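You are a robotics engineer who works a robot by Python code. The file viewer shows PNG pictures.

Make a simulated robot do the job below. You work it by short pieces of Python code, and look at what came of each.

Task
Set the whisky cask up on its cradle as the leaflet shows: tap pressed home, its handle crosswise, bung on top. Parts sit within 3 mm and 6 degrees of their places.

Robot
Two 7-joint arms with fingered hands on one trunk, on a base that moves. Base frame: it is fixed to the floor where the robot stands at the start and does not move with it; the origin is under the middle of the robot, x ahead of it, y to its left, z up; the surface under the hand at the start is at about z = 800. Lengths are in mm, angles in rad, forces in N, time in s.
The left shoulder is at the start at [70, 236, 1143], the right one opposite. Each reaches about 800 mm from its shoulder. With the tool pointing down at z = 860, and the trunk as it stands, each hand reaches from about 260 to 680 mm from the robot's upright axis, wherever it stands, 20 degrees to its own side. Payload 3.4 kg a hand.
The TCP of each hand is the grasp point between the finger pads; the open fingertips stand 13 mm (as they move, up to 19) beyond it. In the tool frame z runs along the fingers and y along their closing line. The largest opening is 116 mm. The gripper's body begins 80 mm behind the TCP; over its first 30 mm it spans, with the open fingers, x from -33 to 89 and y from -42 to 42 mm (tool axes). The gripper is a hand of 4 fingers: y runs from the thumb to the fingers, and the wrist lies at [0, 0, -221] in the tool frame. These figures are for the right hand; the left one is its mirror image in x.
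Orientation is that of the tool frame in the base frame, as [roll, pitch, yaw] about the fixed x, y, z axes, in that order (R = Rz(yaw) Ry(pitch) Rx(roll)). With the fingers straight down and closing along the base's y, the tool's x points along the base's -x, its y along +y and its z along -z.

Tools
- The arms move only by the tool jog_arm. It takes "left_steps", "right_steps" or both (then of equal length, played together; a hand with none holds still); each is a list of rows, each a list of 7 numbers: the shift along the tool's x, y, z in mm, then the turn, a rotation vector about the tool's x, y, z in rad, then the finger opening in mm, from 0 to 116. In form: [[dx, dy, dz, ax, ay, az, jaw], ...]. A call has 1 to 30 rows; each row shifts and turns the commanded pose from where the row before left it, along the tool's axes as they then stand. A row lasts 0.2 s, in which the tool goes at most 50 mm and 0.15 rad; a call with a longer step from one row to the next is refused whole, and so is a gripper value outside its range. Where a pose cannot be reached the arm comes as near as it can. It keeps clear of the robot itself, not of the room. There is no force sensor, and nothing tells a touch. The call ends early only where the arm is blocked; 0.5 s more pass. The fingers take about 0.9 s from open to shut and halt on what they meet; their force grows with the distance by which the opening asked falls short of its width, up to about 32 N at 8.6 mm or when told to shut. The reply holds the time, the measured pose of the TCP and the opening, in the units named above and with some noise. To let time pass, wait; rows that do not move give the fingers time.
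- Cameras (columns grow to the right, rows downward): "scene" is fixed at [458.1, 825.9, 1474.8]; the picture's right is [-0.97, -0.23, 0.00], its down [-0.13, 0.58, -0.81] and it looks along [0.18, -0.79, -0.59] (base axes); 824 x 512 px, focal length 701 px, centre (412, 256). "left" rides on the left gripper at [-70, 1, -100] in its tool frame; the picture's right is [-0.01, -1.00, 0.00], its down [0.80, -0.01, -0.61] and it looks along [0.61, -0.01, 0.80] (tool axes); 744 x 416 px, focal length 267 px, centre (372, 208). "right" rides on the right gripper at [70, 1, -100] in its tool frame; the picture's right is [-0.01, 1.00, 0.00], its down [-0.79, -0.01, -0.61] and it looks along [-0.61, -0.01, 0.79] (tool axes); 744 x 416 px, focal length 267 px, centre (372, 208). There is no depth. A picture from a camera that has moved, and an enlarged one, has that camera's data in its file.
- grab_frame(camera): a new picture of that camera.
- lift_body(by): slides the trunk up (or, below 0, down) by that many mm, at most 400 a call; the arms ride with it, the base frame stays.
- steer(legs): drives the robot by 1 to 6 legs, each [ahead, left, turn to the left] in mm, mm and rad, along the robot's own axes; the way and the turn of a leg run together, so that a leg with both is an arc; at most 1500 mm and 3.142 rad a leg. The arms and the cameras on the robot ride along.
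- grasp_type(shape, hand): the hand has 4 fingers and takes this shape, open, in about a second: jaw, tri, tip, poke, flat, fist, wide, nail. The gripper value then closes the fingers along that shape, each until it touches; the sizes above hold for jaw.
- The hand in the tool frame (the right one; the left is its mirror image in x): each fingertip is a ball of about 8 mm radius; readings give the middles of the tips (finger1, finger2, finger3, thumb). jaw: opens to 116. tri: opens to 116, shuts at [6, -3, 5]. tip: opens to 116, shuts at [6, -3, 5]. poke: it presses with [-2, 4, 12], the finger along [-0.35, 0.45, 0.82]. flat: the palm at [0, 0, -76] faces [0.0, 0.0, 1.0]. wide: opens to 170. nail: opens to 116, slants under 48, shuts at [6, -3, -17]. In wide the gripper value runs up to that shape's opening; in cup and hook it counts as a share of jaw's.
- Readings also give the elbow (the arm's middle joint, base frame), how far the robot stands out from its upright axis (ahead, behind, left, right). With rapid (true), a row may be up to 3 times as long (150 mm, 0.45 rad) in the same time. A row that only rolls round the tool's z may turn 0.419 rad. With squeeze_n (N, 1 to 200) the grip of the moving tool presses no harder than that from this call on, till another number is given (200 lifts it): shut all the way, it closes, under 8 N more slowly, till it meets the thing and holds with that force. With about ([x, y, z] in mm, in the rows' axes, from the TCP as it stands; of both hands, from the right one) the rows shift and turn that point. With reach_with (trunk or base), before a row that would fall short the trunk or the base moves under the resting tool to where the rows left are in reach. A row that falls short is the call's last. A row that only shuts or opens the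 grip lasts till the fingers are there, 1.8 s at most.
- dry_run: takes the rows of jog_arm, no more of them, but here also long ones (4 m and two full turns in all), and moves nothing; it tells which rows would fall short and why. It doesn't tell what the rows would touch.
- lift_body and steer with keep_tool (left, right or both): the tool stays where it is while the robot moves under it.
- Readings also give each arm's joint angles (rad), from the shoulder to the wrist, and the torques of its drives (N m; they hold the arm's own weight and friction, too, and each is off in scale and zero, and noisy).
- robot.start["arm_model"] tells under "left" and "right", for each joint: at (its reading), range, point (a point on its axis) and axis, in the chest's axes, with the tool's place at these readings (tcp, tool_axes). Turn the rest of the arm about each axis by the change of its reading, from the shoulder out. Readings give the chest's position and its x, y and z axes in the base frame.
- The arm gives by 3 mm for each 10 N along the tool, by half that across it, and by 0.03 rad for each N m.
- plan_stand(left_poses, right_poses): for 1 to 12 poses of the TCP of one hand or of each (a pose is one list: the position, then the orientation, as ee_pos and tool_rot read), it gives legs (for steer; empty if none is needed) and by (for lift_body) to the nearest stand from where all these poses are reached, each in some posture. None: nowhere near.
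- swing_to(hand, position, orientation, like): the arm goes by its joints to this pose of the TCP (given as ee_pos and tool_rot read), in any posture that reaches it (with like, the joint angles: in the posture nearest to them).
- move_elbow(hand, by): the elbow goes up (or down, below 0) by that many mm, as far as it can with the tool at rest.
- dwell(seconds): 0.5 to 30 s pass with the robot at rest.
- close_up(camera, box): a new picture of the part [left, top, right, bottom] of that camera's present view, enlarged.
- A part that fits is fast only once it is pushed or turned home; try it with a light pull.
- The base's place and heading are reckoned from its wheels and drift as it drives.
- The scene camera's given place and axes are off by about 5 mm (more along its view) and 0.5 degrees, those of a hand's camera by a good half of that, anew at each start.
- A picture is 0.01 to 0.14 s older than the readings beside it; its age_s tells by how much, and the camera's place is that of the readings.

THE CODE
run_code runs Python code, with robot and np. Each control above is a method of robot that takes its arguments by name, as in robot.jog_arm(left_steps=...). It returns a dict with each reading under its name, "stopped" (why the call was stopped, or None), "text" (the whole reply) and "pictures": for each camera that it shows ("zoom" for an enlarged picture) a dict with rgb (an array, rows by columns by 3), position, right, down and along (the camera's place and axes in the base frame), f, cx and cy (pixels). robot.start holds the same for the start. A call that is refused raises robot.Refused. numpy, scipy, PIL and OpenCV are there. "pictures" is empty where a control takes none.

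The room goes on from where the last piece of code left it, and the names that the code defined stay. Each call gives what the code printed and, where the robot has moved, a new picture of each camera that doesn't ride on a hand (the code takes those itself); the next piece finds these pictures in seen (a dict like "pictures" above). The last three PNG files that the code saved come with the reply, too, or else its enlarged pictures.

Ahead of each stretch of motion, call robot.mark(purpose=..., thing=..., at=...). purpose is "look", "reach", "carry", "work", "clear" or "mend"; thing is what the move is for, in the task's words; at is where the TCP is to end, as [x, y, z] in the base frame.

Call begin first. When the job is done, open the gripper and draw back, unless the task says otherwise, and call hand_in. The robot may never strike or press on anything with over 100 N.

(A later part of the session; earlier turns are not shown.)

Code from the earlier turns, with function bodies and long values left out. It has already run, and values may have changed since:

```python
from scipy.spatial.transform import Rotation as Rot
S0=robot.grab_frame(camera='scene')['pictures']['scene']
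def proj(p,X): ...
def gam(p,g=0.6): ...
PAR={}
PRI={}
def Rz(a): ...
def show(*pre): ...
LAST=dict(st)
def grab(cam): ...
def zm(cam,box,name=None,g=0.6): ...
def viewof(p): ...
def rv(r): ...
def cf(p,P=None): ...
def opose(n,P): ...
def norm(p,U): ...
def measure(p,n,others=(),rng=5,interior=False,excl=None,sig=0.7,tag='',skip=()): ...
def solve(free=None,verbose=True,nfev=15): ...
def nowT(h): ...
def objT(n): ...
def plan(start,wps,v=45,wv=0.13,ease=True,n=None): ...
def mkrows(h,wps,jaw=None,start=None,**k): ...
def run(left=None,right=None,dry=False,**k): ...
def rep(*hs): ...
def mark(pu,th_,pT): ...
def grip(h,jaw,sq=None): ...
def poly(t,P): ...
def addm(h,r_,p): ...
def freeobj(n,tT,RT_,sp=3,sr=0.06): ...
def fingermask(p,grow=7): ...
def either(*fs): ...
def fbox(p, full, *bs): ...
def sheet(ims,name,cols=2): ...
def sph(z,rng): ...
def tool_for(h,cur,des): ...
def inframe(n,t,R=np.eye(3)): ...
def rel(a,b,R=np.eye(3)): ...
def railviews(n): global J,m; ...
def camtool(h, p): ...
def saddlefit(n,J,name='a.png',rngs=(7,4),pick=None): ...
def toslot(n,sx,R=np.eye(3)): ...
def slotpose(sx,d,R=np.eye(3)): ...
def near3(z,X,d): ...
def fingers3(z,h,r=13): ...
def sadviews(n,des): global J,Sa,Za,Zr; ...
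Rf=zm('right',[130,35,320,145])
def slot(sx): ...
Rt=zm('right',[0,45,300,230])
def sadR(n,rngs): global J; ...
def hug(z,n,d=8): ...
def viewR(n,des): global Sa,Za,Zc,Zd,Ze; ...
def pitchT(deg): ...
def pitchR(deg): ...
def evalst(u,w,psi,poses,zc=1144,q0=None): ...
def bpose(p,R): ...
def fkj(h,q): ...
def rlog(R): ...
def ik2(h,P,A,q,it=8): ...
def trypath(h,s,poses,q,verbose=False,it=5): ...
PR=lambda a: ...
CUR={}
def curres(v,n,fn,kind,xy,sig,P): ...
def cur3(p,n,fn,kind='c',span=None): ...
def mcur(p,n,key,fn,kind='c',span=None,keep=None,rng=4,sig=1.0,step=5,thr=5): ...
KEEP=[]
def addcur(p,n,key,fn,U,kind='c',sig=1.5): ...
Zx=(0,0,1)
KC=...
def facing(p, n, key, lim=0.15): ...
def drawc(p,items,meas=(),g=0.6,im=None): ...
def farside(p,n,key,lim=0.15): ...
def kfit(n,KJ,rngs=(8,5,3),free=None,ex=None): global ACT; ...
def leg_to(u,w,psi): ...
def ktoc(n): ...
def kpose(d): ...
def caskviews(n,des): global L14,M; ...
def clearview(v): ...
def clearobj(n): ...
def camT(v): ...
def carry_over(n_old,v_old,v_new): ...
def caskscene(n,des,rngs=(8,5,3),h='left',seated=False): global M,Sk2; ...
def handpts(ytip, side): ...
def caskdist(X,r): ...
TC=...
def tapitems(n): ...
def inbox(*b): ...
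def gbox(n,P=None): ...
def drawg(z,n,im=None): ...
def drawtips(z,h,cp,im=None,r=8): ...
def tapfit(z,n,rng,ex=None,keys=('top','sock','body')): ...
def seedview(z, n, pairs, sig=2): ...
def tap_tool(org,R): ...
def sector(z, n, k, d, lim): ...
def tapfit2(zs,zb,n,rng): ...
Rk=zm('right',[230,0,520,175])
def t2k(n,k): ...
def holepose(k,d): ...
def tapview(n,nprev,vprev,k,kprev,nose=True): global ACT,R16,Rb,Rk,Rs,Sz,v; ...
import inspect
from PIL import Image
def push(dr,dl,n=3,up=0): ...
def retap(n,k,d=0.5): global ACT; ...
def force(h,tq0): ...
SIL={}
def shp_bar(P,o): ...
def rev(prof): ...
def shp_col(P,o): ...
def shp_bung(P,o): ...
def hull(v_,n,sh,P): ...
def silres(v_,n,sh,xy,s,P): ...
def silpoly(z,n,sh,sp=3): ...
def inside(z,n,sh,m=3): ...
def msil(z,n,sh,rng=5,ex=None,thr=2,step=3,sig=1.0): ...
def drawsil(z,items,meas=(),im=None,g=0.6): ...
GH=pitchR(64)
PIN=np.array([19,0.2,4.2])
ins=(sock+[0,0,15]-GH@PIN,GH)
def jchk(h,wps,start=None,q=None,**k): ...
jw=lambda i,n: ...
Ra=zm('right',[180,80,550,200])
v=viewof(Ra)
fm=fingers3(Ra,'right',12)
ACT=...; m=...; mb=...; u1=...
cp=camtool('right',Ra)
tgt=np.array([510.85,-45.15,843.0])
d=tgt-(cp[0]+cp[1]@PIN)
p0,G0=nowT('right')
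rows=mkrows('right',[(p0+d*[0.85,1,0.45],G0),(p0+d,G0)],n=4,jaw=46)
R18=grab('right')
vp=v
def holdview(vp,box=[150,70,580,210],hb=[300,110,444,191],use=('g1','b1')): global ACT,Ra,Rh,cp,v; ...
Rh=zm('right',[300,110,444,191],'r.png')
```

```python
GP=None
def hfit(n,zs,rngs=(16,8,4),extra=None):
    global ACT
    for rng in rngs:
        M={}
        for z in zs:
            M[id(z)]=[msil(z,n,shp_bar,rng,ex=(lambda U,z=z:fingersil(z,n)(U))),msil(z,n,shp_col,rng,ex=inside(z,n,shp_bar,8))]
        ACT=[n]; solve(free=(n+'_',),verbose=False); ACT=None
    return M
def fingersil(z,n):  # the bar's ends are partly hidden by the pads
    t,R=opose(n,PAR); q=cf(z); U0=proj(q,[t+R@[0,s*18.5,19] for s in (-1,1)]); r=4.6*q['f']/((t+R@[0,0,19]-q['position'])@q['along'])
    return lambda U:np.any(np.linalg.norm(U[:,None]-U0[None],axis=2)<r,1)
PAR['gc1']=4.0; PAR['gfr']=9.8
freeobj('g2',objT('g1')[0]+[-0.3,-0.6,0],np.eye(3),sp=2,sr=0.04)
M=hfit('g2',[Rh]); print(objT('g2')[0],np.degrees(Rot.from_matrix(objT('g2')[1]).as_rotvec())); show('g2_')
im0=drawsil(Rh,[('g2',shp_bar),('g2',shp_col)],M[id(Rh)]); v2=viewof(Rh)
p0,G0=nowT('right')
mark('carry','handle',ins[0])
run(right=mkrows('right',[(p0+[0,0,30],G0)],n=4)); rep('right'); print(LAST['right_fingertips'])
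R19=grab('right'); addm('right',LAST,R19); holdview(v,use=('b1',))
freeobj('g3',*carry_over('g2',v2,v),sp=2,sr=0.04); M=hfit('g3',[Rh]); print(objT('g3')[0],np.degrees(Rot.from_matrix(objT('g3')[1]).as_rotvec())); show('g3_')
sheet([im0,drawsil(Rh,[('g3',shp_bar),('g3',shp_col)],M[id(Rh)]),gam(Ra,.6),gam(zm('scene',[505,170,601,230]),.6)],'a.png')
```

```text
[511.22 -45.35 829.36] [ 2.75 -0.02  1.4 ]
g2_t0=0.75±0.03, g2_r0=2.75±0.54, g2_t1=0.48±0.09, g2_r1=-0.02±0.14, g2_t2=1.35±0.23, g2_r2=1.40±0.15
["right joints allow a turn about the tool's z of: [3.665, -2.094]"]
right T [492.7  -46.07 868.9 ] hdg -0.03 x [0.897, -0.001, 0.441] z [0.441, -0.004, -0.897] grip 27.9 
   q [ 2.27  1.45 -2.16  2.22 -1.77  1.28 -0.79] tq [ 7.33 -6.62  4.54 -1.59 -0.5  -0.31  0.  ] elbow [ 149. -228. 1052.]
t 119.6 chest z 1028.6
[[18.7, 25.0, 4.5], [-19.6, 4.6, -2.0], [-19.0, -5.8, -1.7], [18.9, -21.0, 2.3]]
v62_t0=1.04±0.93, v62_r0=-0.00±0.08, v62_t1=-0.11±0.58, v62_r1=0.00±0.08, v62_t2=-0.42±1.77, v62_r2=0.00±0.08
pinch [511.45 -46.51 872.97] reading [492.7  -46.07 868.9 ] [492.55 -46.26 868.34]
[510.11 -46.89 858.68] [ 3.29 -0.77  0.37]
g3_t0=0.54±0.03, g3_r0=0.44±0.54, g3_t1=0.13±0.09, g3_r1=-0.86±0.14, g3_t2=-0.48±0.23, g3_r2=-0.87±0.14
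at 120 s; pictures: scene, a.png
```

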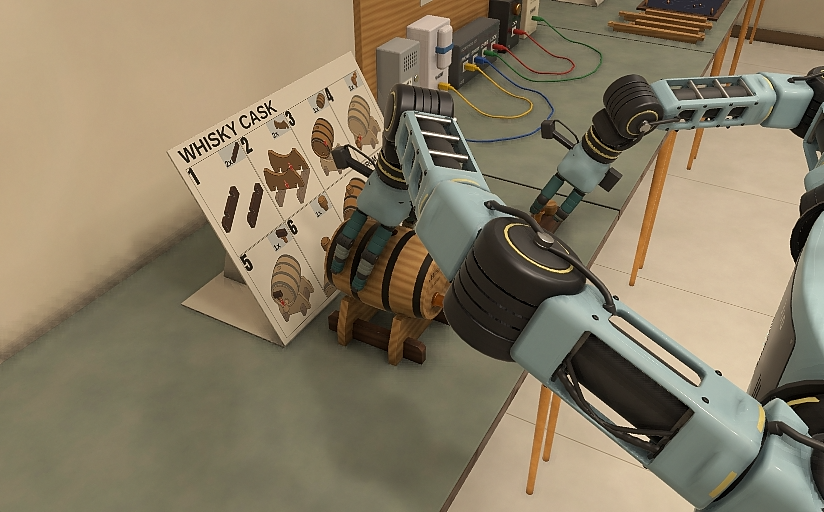

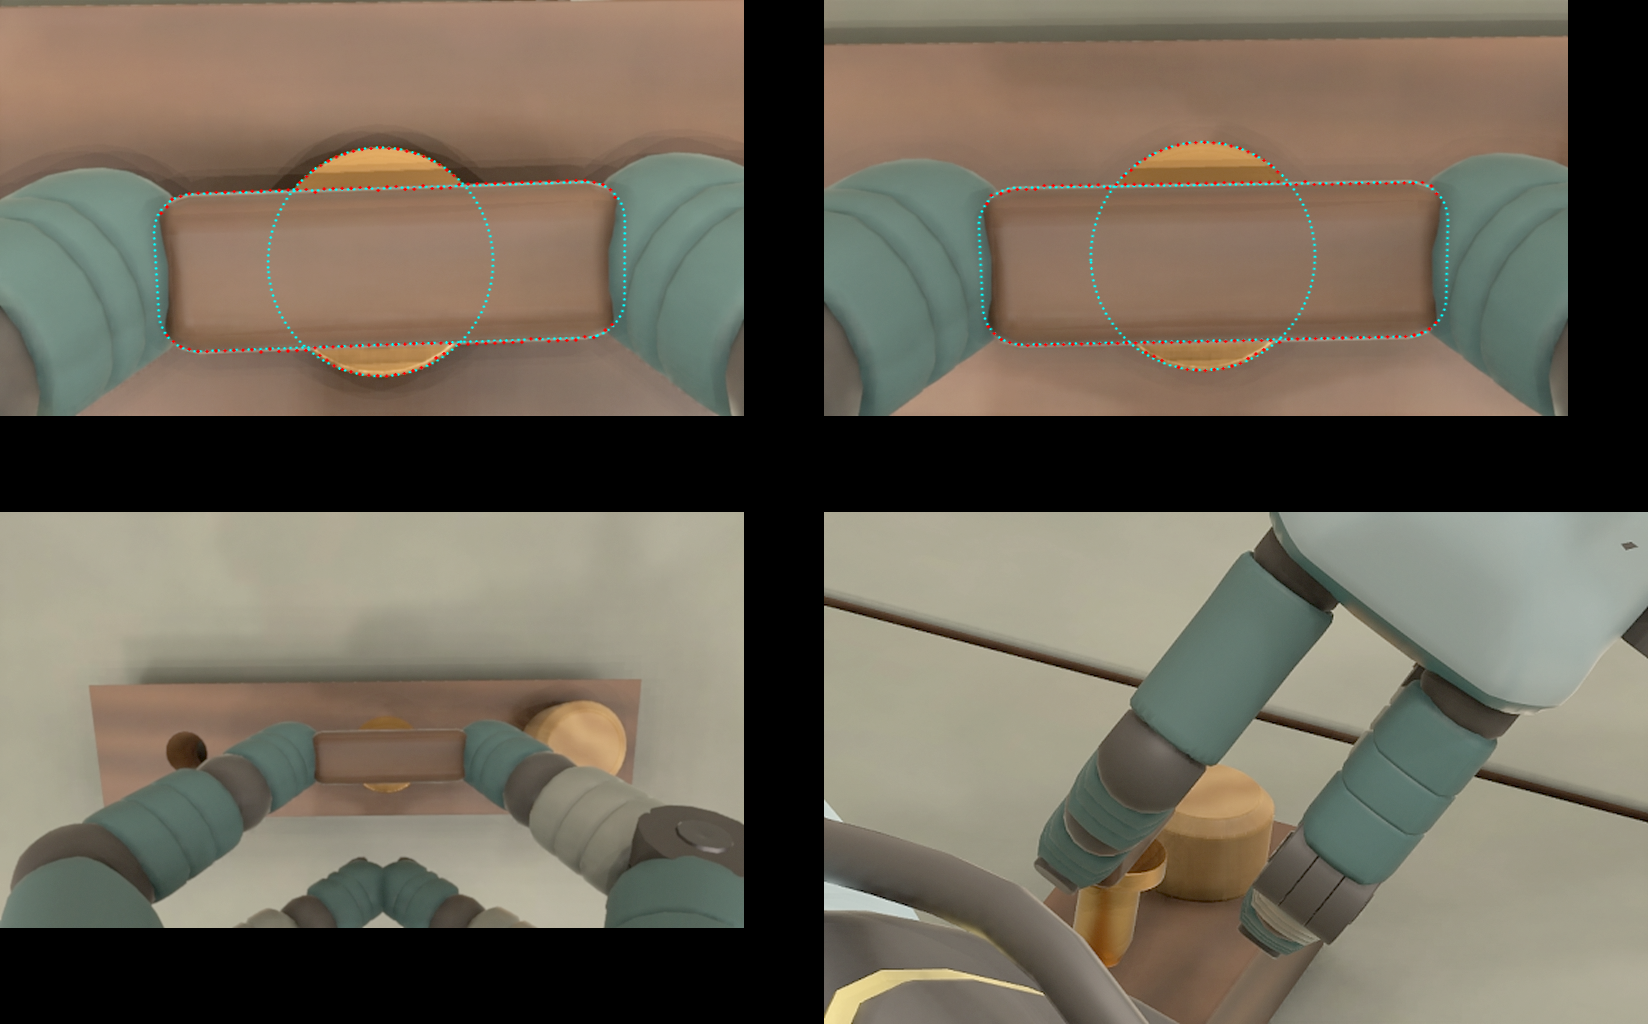

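```python
Sp=zm('scene',[522,203,562,228])
im=drawsil(Sp,[('g3',shp_col),('g3',shp_bar)])
im=drawc(Sp,[('g3',lambda P,z=z,r=r:((0,0,z),Zx,r)) for z,r in ((-10,6),(-15,6),(-20,4.5))],im=im)
sheet([gam(Sp,.6),im],'a.png')
for n in ('g3',): 
    t,R=objT(n); print(cp[1].T@(t-cp[0]))
```

```text
[11.48  0.57 16.43]
at 120 s; pictures: a.png
```

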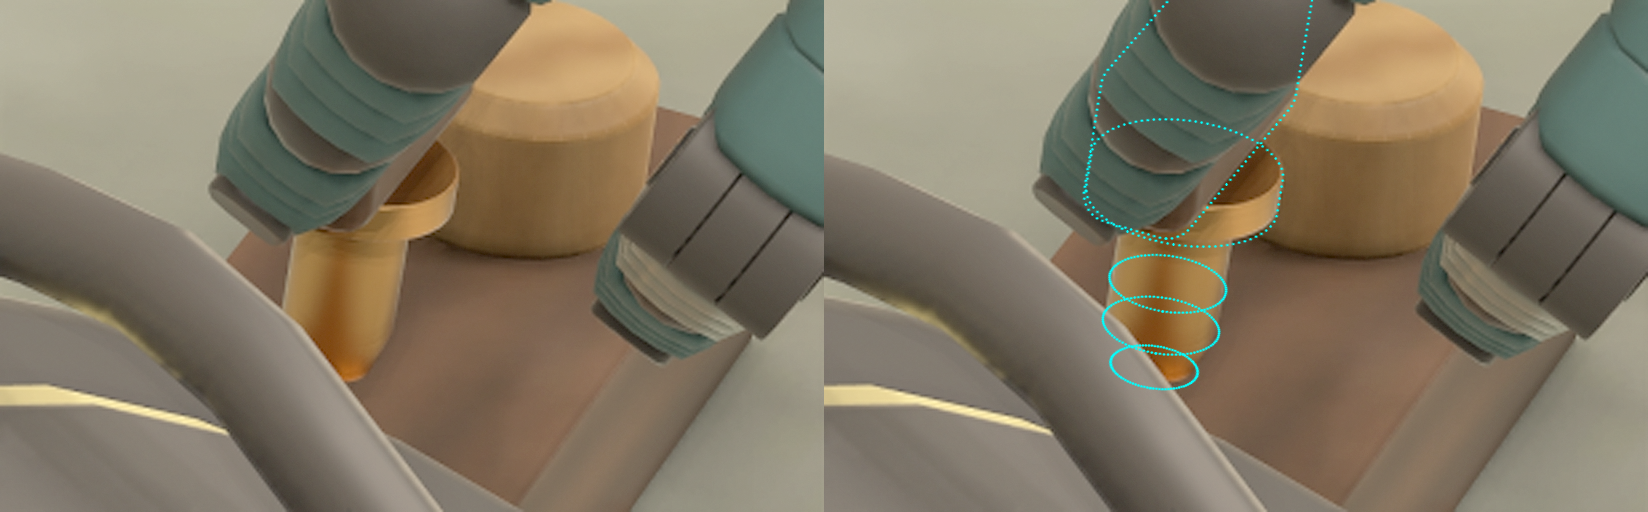

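```python
HT=np.array([[0,0,1],[0,1,0],[-1,0,0.]])
def sockpose(t,d): return inframe(t,[PAR['tt']+d,0,PAR['tb']],HT)
print(sockpose('t9',0), sockpose('t9',0)[1].round(3))
Rd=Rz(np.radians(0.9))
sp_=sockpose('t9',0)[0]
tp=tool_for('right',objT('g3'),(sp_+[0,0,27],Rd)); th=tool_for('right',objT('g3'),(sp_+[0,0,-5],Rd))
p0,G0=nowT('right')
wps=[(p0+[-2,70,32],G0),(tp[0]+[-3,-90,8],tp[1]),(tp[0]+[0,-25,4],tp[1]),tp]
jchk('right',wps+[th])
rows=mkrows('right',wps)
run(right=rows+mkrows('right',[th],start=tp,n=2),dry=True)
pl,Gl=nowT('left'); SL=handpts(58,-1); XL=pl+SL[:,:3]@Gl.T
for tq in (tp,th):
    S=handpts(23,1); X=tq[0]+S[:,:3]@tq[1].T; D=np.linalg.norm(X[:,None]-XL[None],axis=2)-S[:,3][:,None]-SL[:,3][None]; print(D.min(),caskdist(X,S[:,3]).min(),tq[0]+tq[1]@[70,0,-100])
```

```text
(array([509.1 , 258.39, 889.47]), array([[ 1.  , -0.02,  0.01],
       [ 0.02,  1.  , -0.01],
       [-0.01,  0.01,  1.  ]])) [[ 1.   -0.02  0.01]
 [ 0.02  1.   -0.01]
 [-0.01  0.01  1.  ]]
[492. -26. 879.] mg 0.28 er 0.0 [ 2.18  1.4  -2.04  2.24 -1.75  1.31 -0.72] tips [511. -26. 883.] [477. -26. 866.]
[491.  10. 896.] mg 0.26 er 0.0 [ 2.15  1.29 -1.95  2.25 -1.72  1.35 -0.6 ] tips [510.  10. 900.] [476.  10. 883.]
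[490.  48. 909.] mg 0.27 er 0.0 [ 2.13  1.15 -1.88  2.24 -1.68  1.38 -0.48] tips [510.  49. 913.] [475.  48. 896.]
[490.  88. 921.] mg 0.30 er 0.0 [ 2.13  1.   -1.83  2.21 -1.65  1.42 -0.38] tips [509.  88. 925.] [475.  87. 908.]
[489. 127. 931.] mg 0.35 er 0.0 [ 2.13  0.84 -1.8   2.16 -1.61  1.44 -0.29] tips [508. 127. 934.] [474. 127. 918.]
[489. 167. 935.] mg 0.42 er 0.0 [ 2.13  0.68 -1.78  2.09 -1.58  1.45 -0.21] tips [508. 167. 938.] [474. 166. 922.]
[491. 207. 933.] mg 0.51 er 0.0 [ 2.12  0.53 -1.78  2.   -1.56  1.44 -0.14] tips [510. 208. 937.] [476. 206. 921.]
[492. 251. 929.] mg 0.57 er 0.0 [ 2.11  0.37 -1.77  1.9  -1.55  1.43 -0.09] tips [511. 251. 933.] [477. 250. 917.]
[492. 260. 914.] mg 0.60 er 0.0 [ 2.09  0.33 -1.8   1.89 -1.57  1.41 -0.06] tips [511. 260. 917.] [477. 259. 901.]
[492. 260. 895.] mg 0.60 er 0.0 [ 2.07  0.33 -1.83  1.91 -1.61  1.38 -0.03] tips [511. 260. 898.] [477. 259. 882.]
11 rows: every row is in reach
right fingertips at the last pose, as now bent (base frame): [[559.0, 96.0, 900.0], [528.0, 123.0, 889.0], [531.0, 133.0, 888.0], [570.0, 140.0, 899.0]]
15.7164235758463 14.725675806399636 [ 512.04  267.1  1047.01]
20.708514015087047 14.725675806399636 [ 512.04  267.1  1015.01]
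at 120 s; pictures: scene
```

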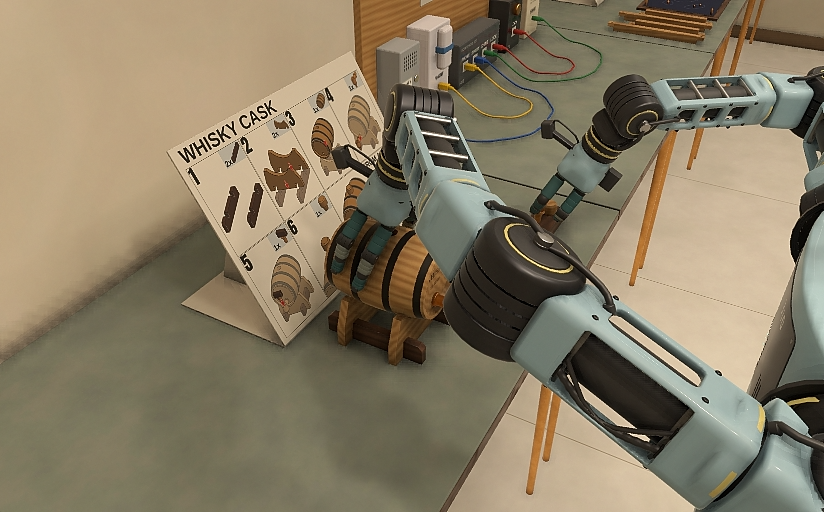

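```python
tp1=(tp[0]+[-19,0,0],tp[1])
wps=[(p0+[-2,70,30],G0),(tp1[0]+[6,-100,5],tp[1]),tp1]
mark('carry','handle',th[0]+[0,0,5])
run(right=mkrows('right',wps)); rep(); print(LAST['right_fingertips'])
R20=grab('right'); addm('right',LAST,R20); Image.fromarray(gam(R20,0.7)).resize((1488,832)).save('r.png')
```

```text
["right joints allow a turn about the tool's z of: [3.491, -2.967]"]
left T [641.25 260.64 920.7 ] hdg -179.27 x [-0.951, -0.012, -0.309] z [0.309, 0.005, -0.951] grip 100.5 
   q [ 1.91 -0.01 -1.81  0.92 -1.41  1.4  -0.64] tq [10.77  1.27  4.23 -1.24  0.13  0.37  0.  ] elbow [ 362.  481. 1115.]
right T [471.03 260.48 927.9 ] hdg 2.03 x [0.903, 0.032, 0.428] z [0.429, -0.05, -0.902] grip 27.9 
   q [ 2.18  0.34 -1.81  1.95 -1.49  1.39 -0.02] tq [11.35  2.39  4.39 -3.78 -0.57  0.09 -0.02] elbow [ 319.  -24. 1179.]
t 123.0 chest z 1031.0
[[18.6, 23.9, 4.4], [-19.6, 4.6, -2.0], [-19.0, -5.8, -1.7], [19.0, -21.7, 3.6]]
at 123 s; pictures: scene, r.png
```

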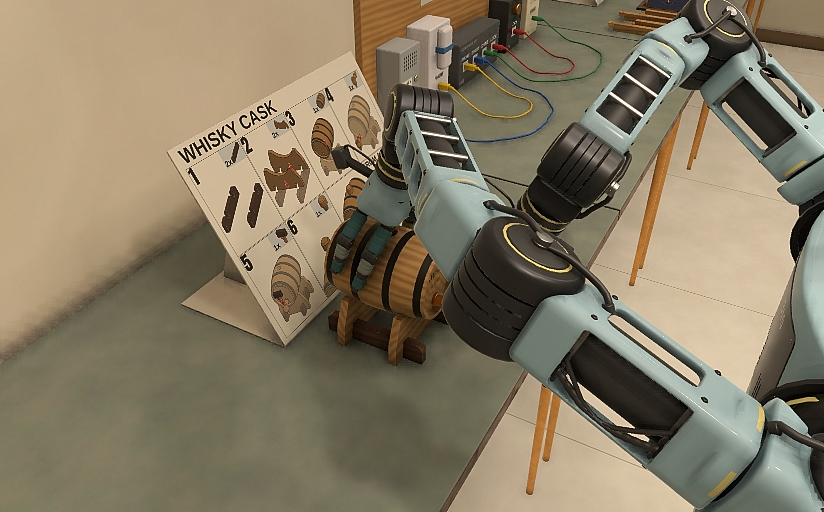

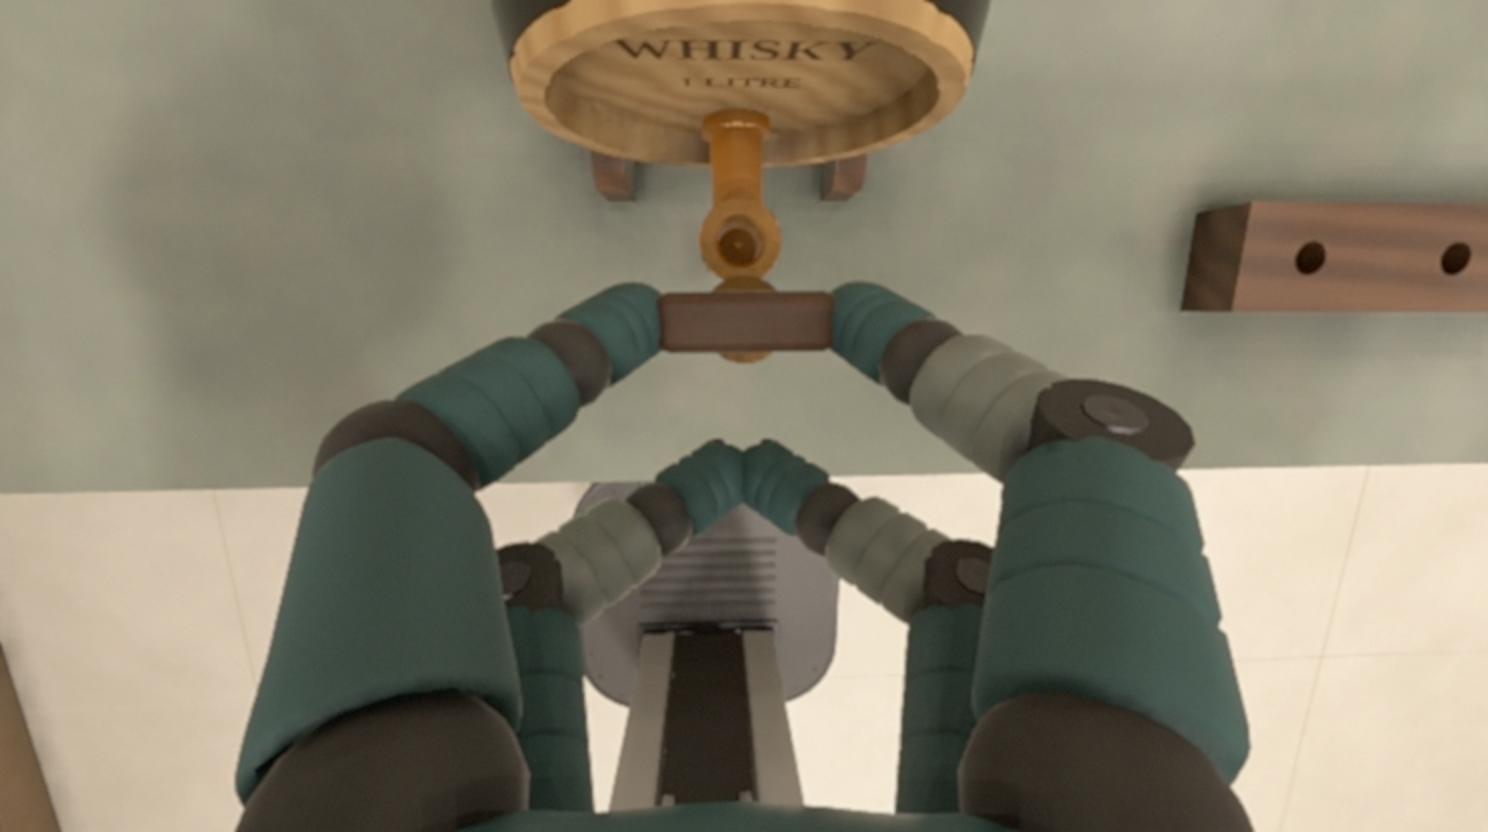

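```python
def caskS(k,kprev):
    freeobj(k,*objT(kprev),sp=1.0,sr=0.01); PRI[k+'_t2']=(0,3); Sk2=zm('scene',[312,205,468,335])
    lm=either(fingers3(Sk2,'left',20),fbox(Sk2,S0,(408,0,824,262),(425,0,824,285),(441,0,824,512)))
    kfit(k,[(Sk2,q,'near',lm) for q in ('h1','h2','h3','h4','g2','g1')],rngs=(8,4),free=(k+'_',))
def sockview(g,gprev,k,kprev,t,vprev,top=True):
    global Rk,Rt,Rh,v,ACT,Rf
    Rf=grab('right'); addm('right',LAST,Rf); Rk=zm('right',[235,0,505,150]); Rt=zm('right',[290,50,450,150]); Rh=zm('right',[300,115,444,196]); v=viewof(Rk)
    for i in range(3): PRI[f'{v}_t{i}']=(0,3); PAR[f'{v}_t{i}']=PAR[f'{vprev}_t{i}']
    caskS(k,kprev)
    ex=either(fbox(Rk,Rf,(345,45,395,416)),fingers3(Rk,'right',11))
    for rng in (12,8,4): M=kfit(k,[(Rk,'ri',None,ex),(Rk,'ro',None,ex)],rngs=(rng,),free=(v+'_',) if rng>4 else (k+'_',v+'_'))
    freeobj(g,*carry_over(gprev,GV[gprev],v),sp=2,sr=0.04); GV[g]=v; Mh=hfit(g,[Rh])
    clearobj(t); freeobj(t,*holepose(k,[0,0,0.3]),sp=0.7,sr=0.015); PRI[t+'_t0']=(0,0.2); PRI[t+'_t1']=(0,0.2)
    hid=either(inside(Rt,g,shp_bar,5),inside(Rt,g,shp_col,5),fingers3(Rt,'right',9)); nh=lambda U:~hid(U)
    for rng in (10,5,3):
        s1=sector(Rt,t,'top',(0,0,1),-0.6); s2=sector(Rt,t,'fl0',(1,0,0),0.1)
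        o=[mcur(Rt,t,'fl0',TC['fl0'],rng=rng,step=4,keep=lambda U:s2(U)&nh(U),thr=2),mcur(Rt,t,'neck',TC['neck'],kind='y',span=(6,22),rng=rng,step=3,thr=2,keep=nh)]
        if top: o+=[mcur(Rt,t,'top',TC['top'],rng=rng,step=4,keep=lambda U:s1(U)&nh(U),thr=2),mcur(Rt,t,'sock',TC['sock'],rng=rng,step=6,thr=2,keep=nh)]
        ACT=[t]; solve(free=(t+'_',),verbose=False); ACT=None
    print('cask',ktoc(k)); print('tap',t2k(t,k)); print('handle to socket (in, left, up)',g2t(g,t)); show(v+'_',g+'_')
    sheet([drawc(Rk,[(k,KC[q]) for q in ('ro','ri')],M[id(Rk)]),drawc(Rt,[(t,TC[q]) for q in ('top','sock','fl0')],o),drawc(Rh,[(t,TC['top'])],im=drawsil(Rh,[(g,shp_bar),(g,shp_col)],Mh[id(Rh)])),gam(Rt,.6)],'a.png')
def g2t(g,t):
    a,A=sockpose(t,0); b,B=objT(g); return A.T@(b-a),np.degrees(Rot.from_matrix(A.T@B).as_rotvec())
GV={'g3':v}
sockview('g4','g3','k13','k12','t10','v58')
```

```text
Traceback (most recent call last):
  File "code128", line 4, in caskS
    kfit(k,[(Sk2,q,'near',lm) for q in ('h1','h2','h3','h4','g2','g1')],rngs=(8,4),free=(k+'_',))
    ~~~~^^^^^^^^^^^^^^^^^^^^^^^^^^^^^^^^^^^^^^^^^^^^^^^^^^^^^^^^^^^^^^^^^^^^^^^^^^^^^^^^^^^^^^^^^
  File "code66", line 11, in kfit
    kp=None if side is None else (facing(z,n,k) if side=='near' else farside(z,n,k))
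                                  ~~~~~~^^^^^^^
  File "code65", line 35, in facing
    t,R=opose(n,PAR); c,ax,r=KC[key](PAR); c=t+R@np.array(c,float); X=circle(c,r,R@np.array(ax,float)); q=cf(p); v=q['position']-X; v/=np.linalg.norm(v,axis=1)[:,None]
                                                                      ~~~~~~^^^^^^^^^^^^^^^^^^^^^^^^^^
  File "code11", line 8, in circle
    return np.array(c)+r*(np.outer(np.cos(th),a)+np.outer(np.sin(th),b))
                                   ~~~~~~^^^^
ValueError: setting an array element with a sequence. The requested array has an inhomogeneous shape after 2 dimensions. The detected shape was (2, 3) + inhomogeneous part.
at 123 s; pictures: 494_zoom.png, 495_zoom.png, 496_zoom.png
```

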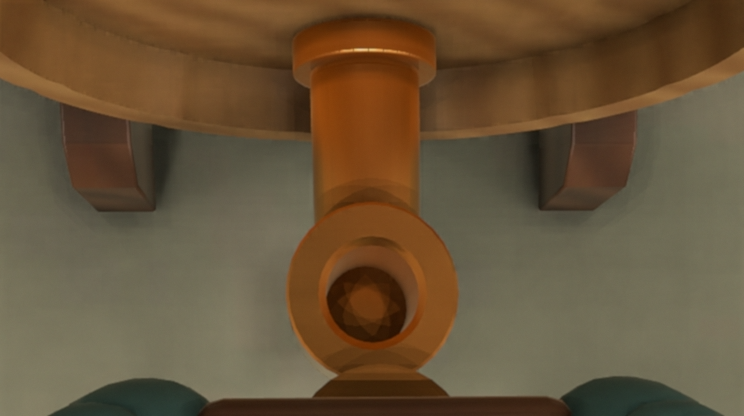

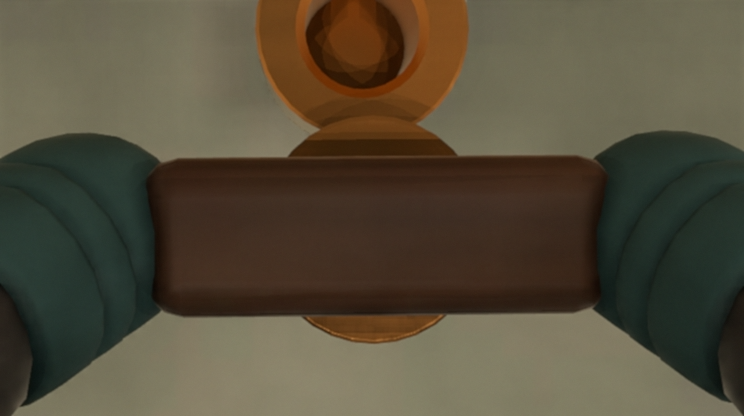

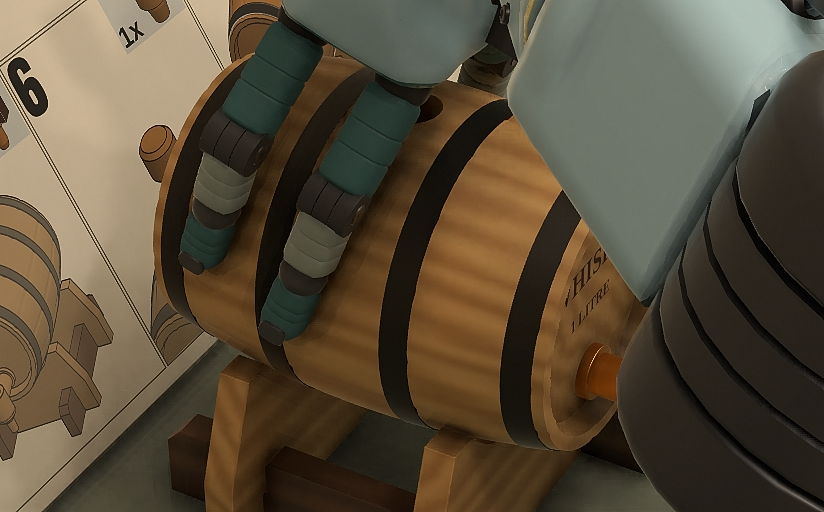

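```python
thome=th
th=np.linspace(0,2*np.pi,181)
sockview('g4','g3','k13','k12','t10','v58')
```

```text
cask (array([  1.34,  -0.16, 103.85]), array([-0.07, -0.87,  0.67]))
tap (array([ 0.3 ,  0.57, -0.36]), array([-0.61, -0.19, -0.48]))
handle to socket (in, left, up) (array([-20.78,   1.45,  33.67]), array([-1.85,  1.35, -0.28]))
v63_t0=2.10±0.66, v63_r0=-0.04±0.08, v63_t1=0.22±0.61, v63_r1=0.01±0.08, v63_t2=-4.03±0.69, v63_r2=-0.01±0.08, g4_t0=0.05±0.03, g4_r0=-1.36±0.53, g4_t1=0.46±0.08, g4_r1=0.19±0.13, g4_t2=0.36±0.23, g4_r2=-0.46±0.14
at 123 s; pictures: a.png
```

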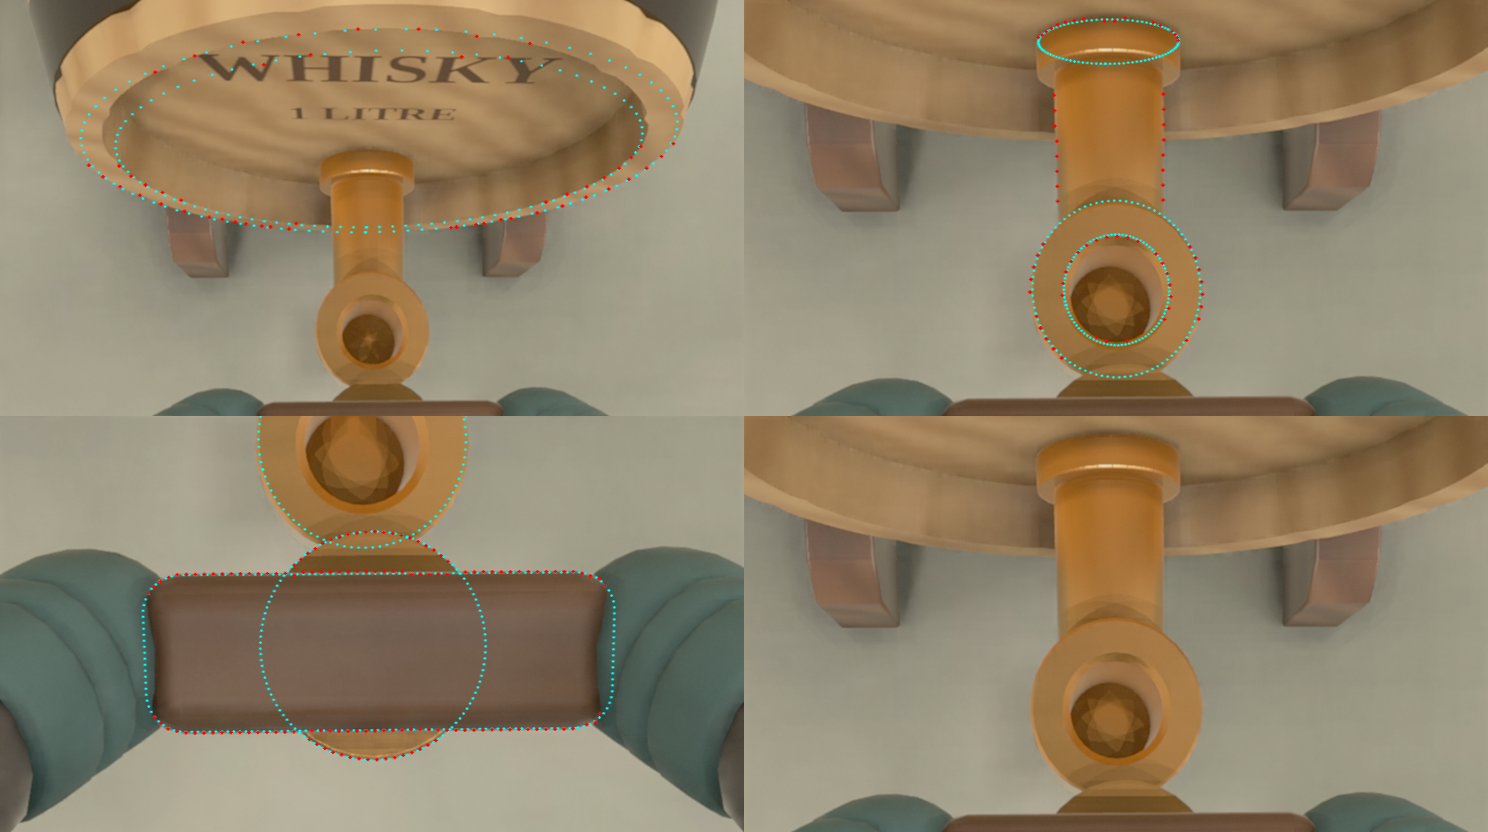

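```python
def resetp(n):
    for i in range(3): PAR[f'{n}_t{i}']=0; PAR[f'{n}_r{i}']=0
clearobj('k13'); resetp('k13'); resetp('v63'); caskS('k13','k12'); print(ktoc('k13'))
def setcur(z,n,key,fn,U,sig=2): CUR[(id(z),n,key)]=(viewof(z),n,fn,'c',norm(z,np.array(U,float)),sig/z['f']); KEEP.append(z)
setcur(Rk,'k13','ro',KC['ro'],[(372,4),(62,125),(686,118),(200,215),(545,210),(140,193),(620,180)])
setcur(Rk,'k13','ri',KC['ri'],[(372,29),(103,128),(646,125)])
ROB=False; ACT=['k13']; solve(free=('v63_',),verbose=False); ACT=None; ROB=True
show('v63_'); VS={'v63':[PAR[f'v63_t{i}'] for i in range(3)]}
Image.fromarray(drawc(Rk,[('k13',KC[q]) for q in ('ro','ri')])).save('b.png')
src=inspect.getsource(sockview).replace('for rng in (12,8,4): M','for rng in (7,5,4): M').replace("PAR[f'{v}_t{i}']=PAR[f'{vprev}_t{i}']","PAR[f'{v}_t{i}']=PAR[f'{vprev}_t{i}']")
exec(src)
for n in ('g4',): SIL={k:e for k,e in SIL.items() if e[1]!=n}
sockview('g4','g3','k14','k13','t10','v63')
```

```text
(array([  0.58,   0.27, 103.5 ]), array([-0.07, -0.26,  0.34]))
v63_t0=1.97±0.25, v63_r0=-0.01±0.08, v63_t1=0.14±0.30, v63_r1=0.00±0.08, v63_t2=-0.15±0.33, v63_r2=-0.00±0.08
cask (array([  0.39,   0.38, 103.39]), array([-0.07, -0.11,  0.26]))
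tap (array([ 0.23,  0.06, -0.46]), array([ 0.02, -1.95, -0.23]))
handle to socket (in, left, up) (array([-19.66,   1.21,  30.77]), array([-1.6 ,  2.3 , -0.51]))
v63_t0=1.66±0.66, v63_r0=0.01±0.08, v63_t1=0.37±0.56, v63_r1=0.00±0.08, v63_t2=-0.47±0.59, v63_r2=0.00±0.07, g4_t0=0.05±0.03, g4_r0=-1.36±0.53, g4_t1=0.46±0.08, g4_r1=0.19±0.13, g4_t2=0.35±0.23, g4_r2=-0.47±0.14
at 123 s; pictures: b.png, a.png
```

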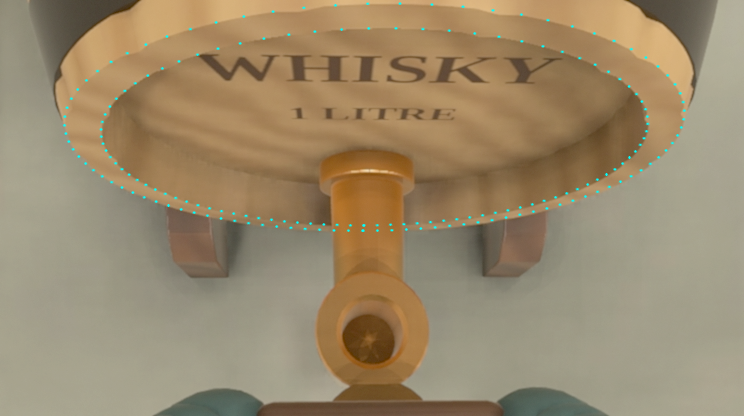

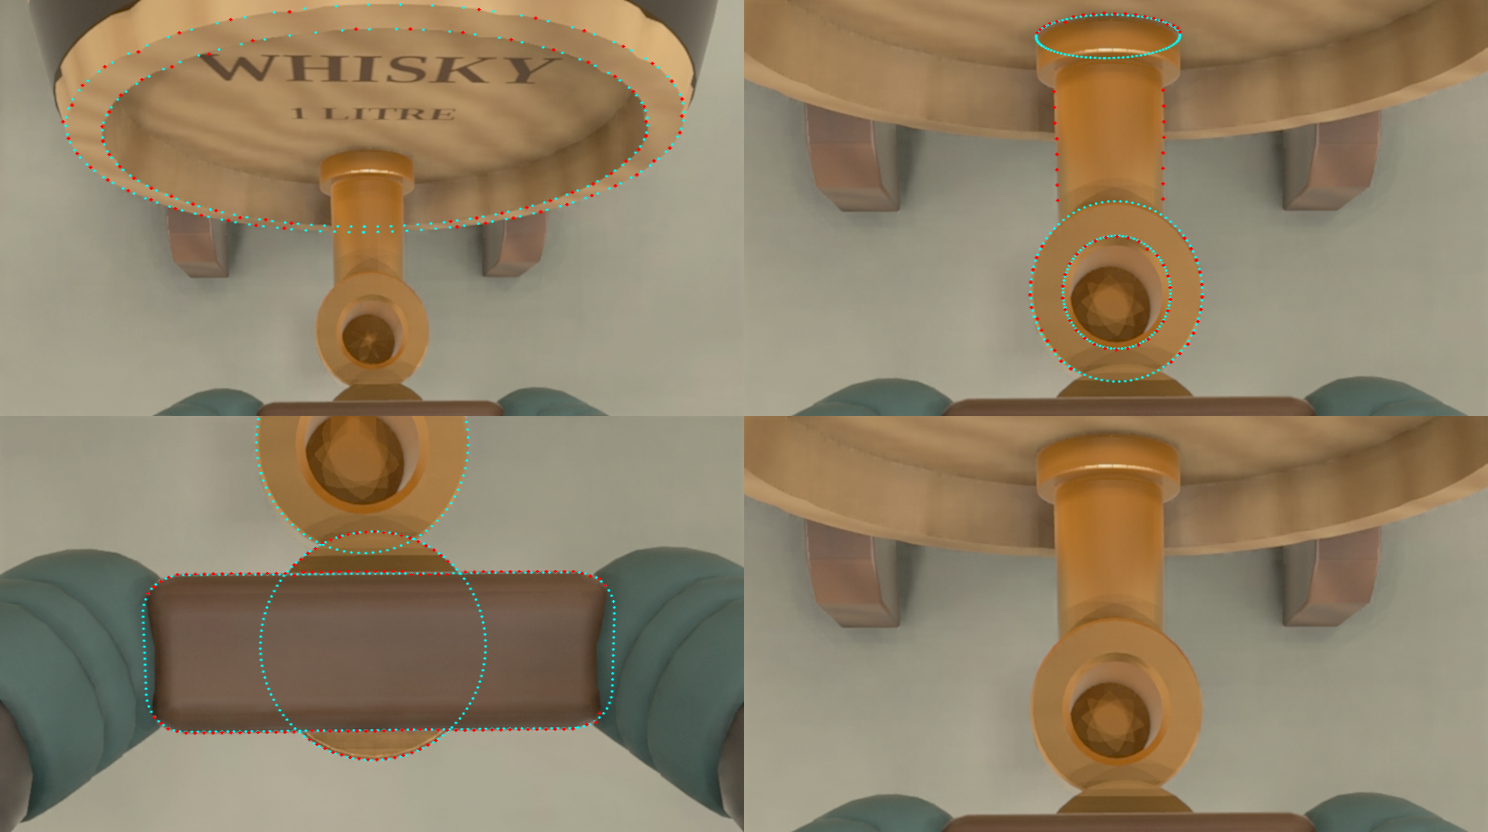

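```python
CUR.pop((id(Rt),'t10','fl0')); PRI['t10_r1']=(0.008,0.004); ACT=['t10']; solve(free=('t10_',),verbose=False); ACT=None
print(t2k('t10','k14'),g2t('g4','t10')); print(sockpose('t10',0)[0],objT('g4')[0],np.degrees(Rot.from_matrix(objT('g4')[1]).as_rotvec()),np.degrees(Rot.from_matrix(sockpose('t10',0)[1]).as_rotvec()))
Image.fromarray(drawc(Rt,[('t10',TC[q]) for q in ('top','sock','fl0','fl','nb')])).save('b.png')
src=inspect.getsource(sockview) if False else src
src=src.replace("o=[mcur(Rt,t,'fl0',TC['fl0'],rng=rng,step=4,keep=lambda U:s2(U)&nh(U),thr=2),","o=[mcur(Rt,t,'nb',TC['nb'],rng=min(rng,5),step=4,keep=lambda U:s2(U)&nh(U),thr=2),").replace("PRI[t+'_t1']=(0,0.2)","PRI[t+'_t1']=(0,0.2); PRI[t+'_r1']=(0.008,0.006)")
exec(src)
```

```text
(array([-0.14,  0.06,  0.18]), array([-0.12,  0.39, -0.27])) (array([-20.7 ,   1.11,  28.93]), array([-1.63, -0.04, -0.4 ]))
[509.25 258.97 888.88] [488.68 259.72 917.91] [-1.44  0.24  0.35] [0.2  0.28 0.74]
at 123 s; pictures: b.png
```

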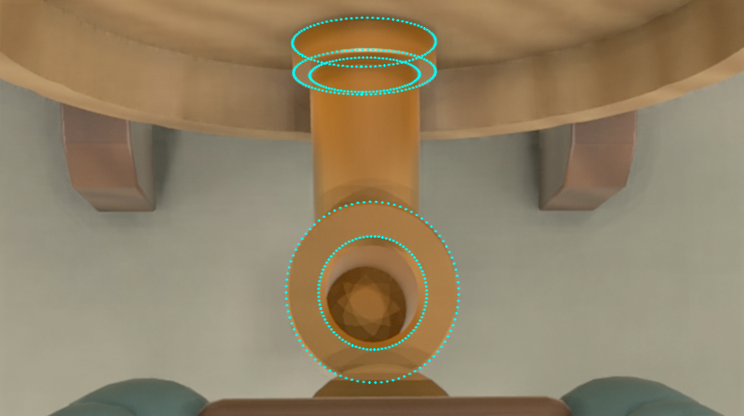

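```python
sp_,Rs_=sockpose('t10',0); Rd=Rs_@rv([-0.005,0,0])
wps=[tool_for('right',objT('g4'),(sp_+d,Rd)) for d in ([-5,0,26],[-0.3,0,23],[0,0,17.5])]
rows=mkrows('right',wps[:2],n=3)+mkrows('right',wps[2:],start=wps[1],n=2,ease=False); print(np.round(rows,2))
run(right=rows); rep('right'); print(LAST['right_fingertips'])
sockview('g5','g4','k15','k14','t11','v63',top=False)
```

```text
[[ 6.33  0.74  3.87  0.01 -0.    0.   20.  ]
 [ 5.34  0.34  4.53  0.01 -0.    0.   20.  ]
 [ 4.05 -0.04  5.76  0.   -0.    0.   20.  ]
 [-1.04 -0.1   2.55  0.    0.    0.   20.  ]
 [-1.04 -0.1   2.55  0.    0.    0.   20.  ]]
["right joints allow a turn about the tool's z of: [3.142, -2.793]"]
right T [492.86 258.33 917.1 ] hdg 2.03 x [0.903, 0.032, 0.428] z [0.429, -0.027, -0.903] grip 27.9 
   q [ 2.14  0.35 -1.84  1.91 -1.53  1.35 -0.07] tq [11.18  2.28  4.45 -4.09 -0.61 -0.02  0.01] elbow [ 328.  -26. 1167.]
t 124.6 chest z 1031.0
[[18.6, 23.9, 4.4], [-19.6, 4.6, -2.0], [-19.0, -5.8, -1.7], [19.0, -21.7, 3.6]]
cask (array([  0.46,   0.31, 103.42]), array([-0.07, -0.17,  0.28]))
tap (array([-0.09,  0.05,  0.31]), array([-0.02,  0.39,  0.  ]))
handle to socket (in, left, up) (array([ 0.8 , -0.95, 18.93]), array([0.19, 0.09, 0.1 ]))
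v64_t0=0.42±0.66, v64_r0=-0.00±0.08, v64_t1=0.34±0.53, v64_r1=0.00±0.08, v64_t2=-0.14±0.58, v64_r2=-0.00±0.07, g5_t0=0.00±0.04, g5_r0=0.40±0.61, g5_t1=0.27±0.10, g5_r1=-0.05±0.14, g5_t2=0.29±0.25, g5_r2=-0.04±0.14
at 125 s; pictures: scene, a.png
```

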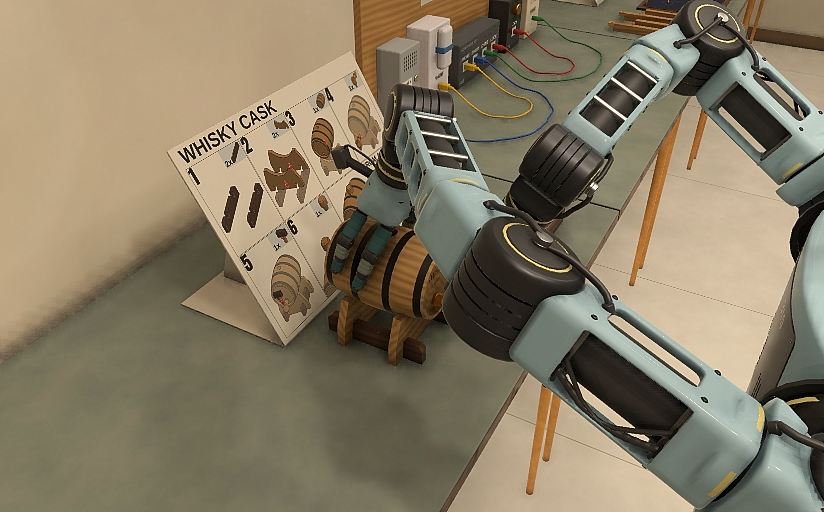

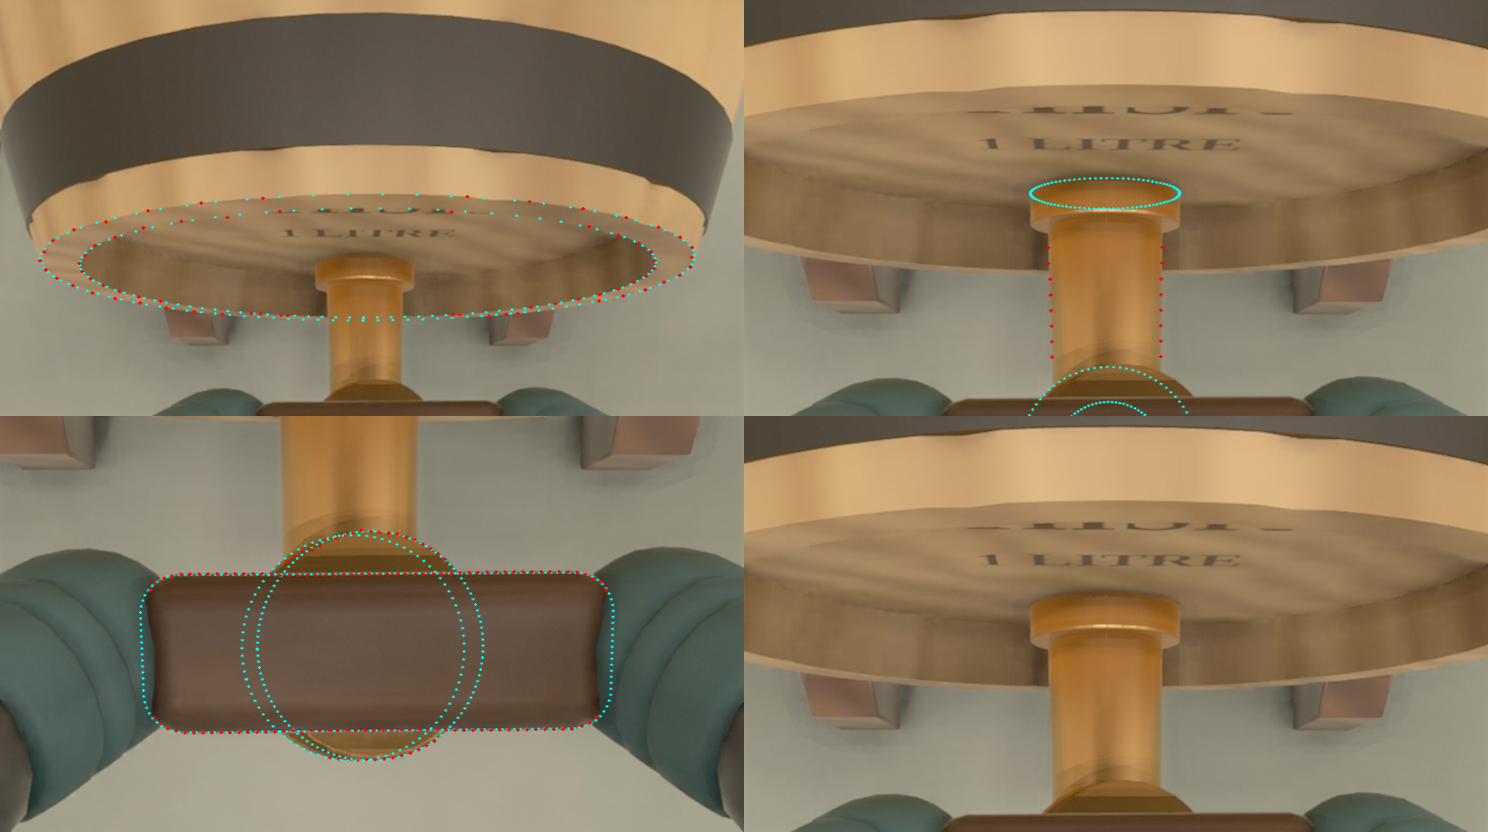

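```python
mark('work','handle',thome[0]+[0,0,5])
tqR0=list(LAST['right_joint torques']); tqL0=list(LAST['left_joint torques'])
p0,G0=nowT('right')
wps=[(p0+[-0.9,1.2,-3],G0),(p0+[-0.8,1.1,-12.5],G0)]
run(right=mkrows('right',wps,n=4,ease=False)); rep('right'); print(LAST['right_fingertips'],force('right',tqR0))
src=src.replace("Mh=hfit(g,[Rh])","Mh=hfit(g,[Rh],rngs=(8,4,3))"); exec(src)
sockview('g6','g5','k16','k15','t12','v64',top=False)
```

```text
["right joints allow a turn about the tool's z of: [3.142, -2.793]"]
right T [494.31 258.73 903.1 ] hdg 1.97 x [0.904, 0.031, 0.427] z [0.428, -0.03, -0.903] grip 27.9 
   q [ 2.12  0.34 -1.85  1.91 -1.56  1.33 -0.05] tq [11.03  1.05  4.1  -4.22 -0.73 -0.32 -0.05] elbow [ 330.  -26. 1162.]
t 126.1 chest z 1031.0
[[18.6, 23.9, 4.4], [-19.6, 4.6, -2.0], [-19.0, -5.8, -1.7], [19.0, -21.7, 3.6]] [ 1.75  4.05 -1.76 -0.71 -0.1  -0.26]
cask (array([  0.45,   0.33, 103.5 ]), array([-0.07, -0.22,  0.19]))
tap (array([-0.11,  0.07,  0.31]), array([-0.11,  0.37,  0.  ]))
handle to socket (in, left, up) (array([0.41, 0.73, 5.2 ]), array([-0.14,  1.46,  0.52]))
v65_t0=0.44±0.65, v65_r0=-0.00±0.08, v65_t1=-0.78±0.53, v65_r1=0.00±0.08, v65_t2=0.29±0.57, v65_r2=-0.01±0.07, g6_t0=-0.53±0.03, g6_r0=-0.32±0.57, g6_t1=-0.17±0.10, g6_r1=1.33±0.13, g6_t2=-0.32±0.23, g6_r2=0.30±0.14
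at 126 s; pictures: scene, a.png
```

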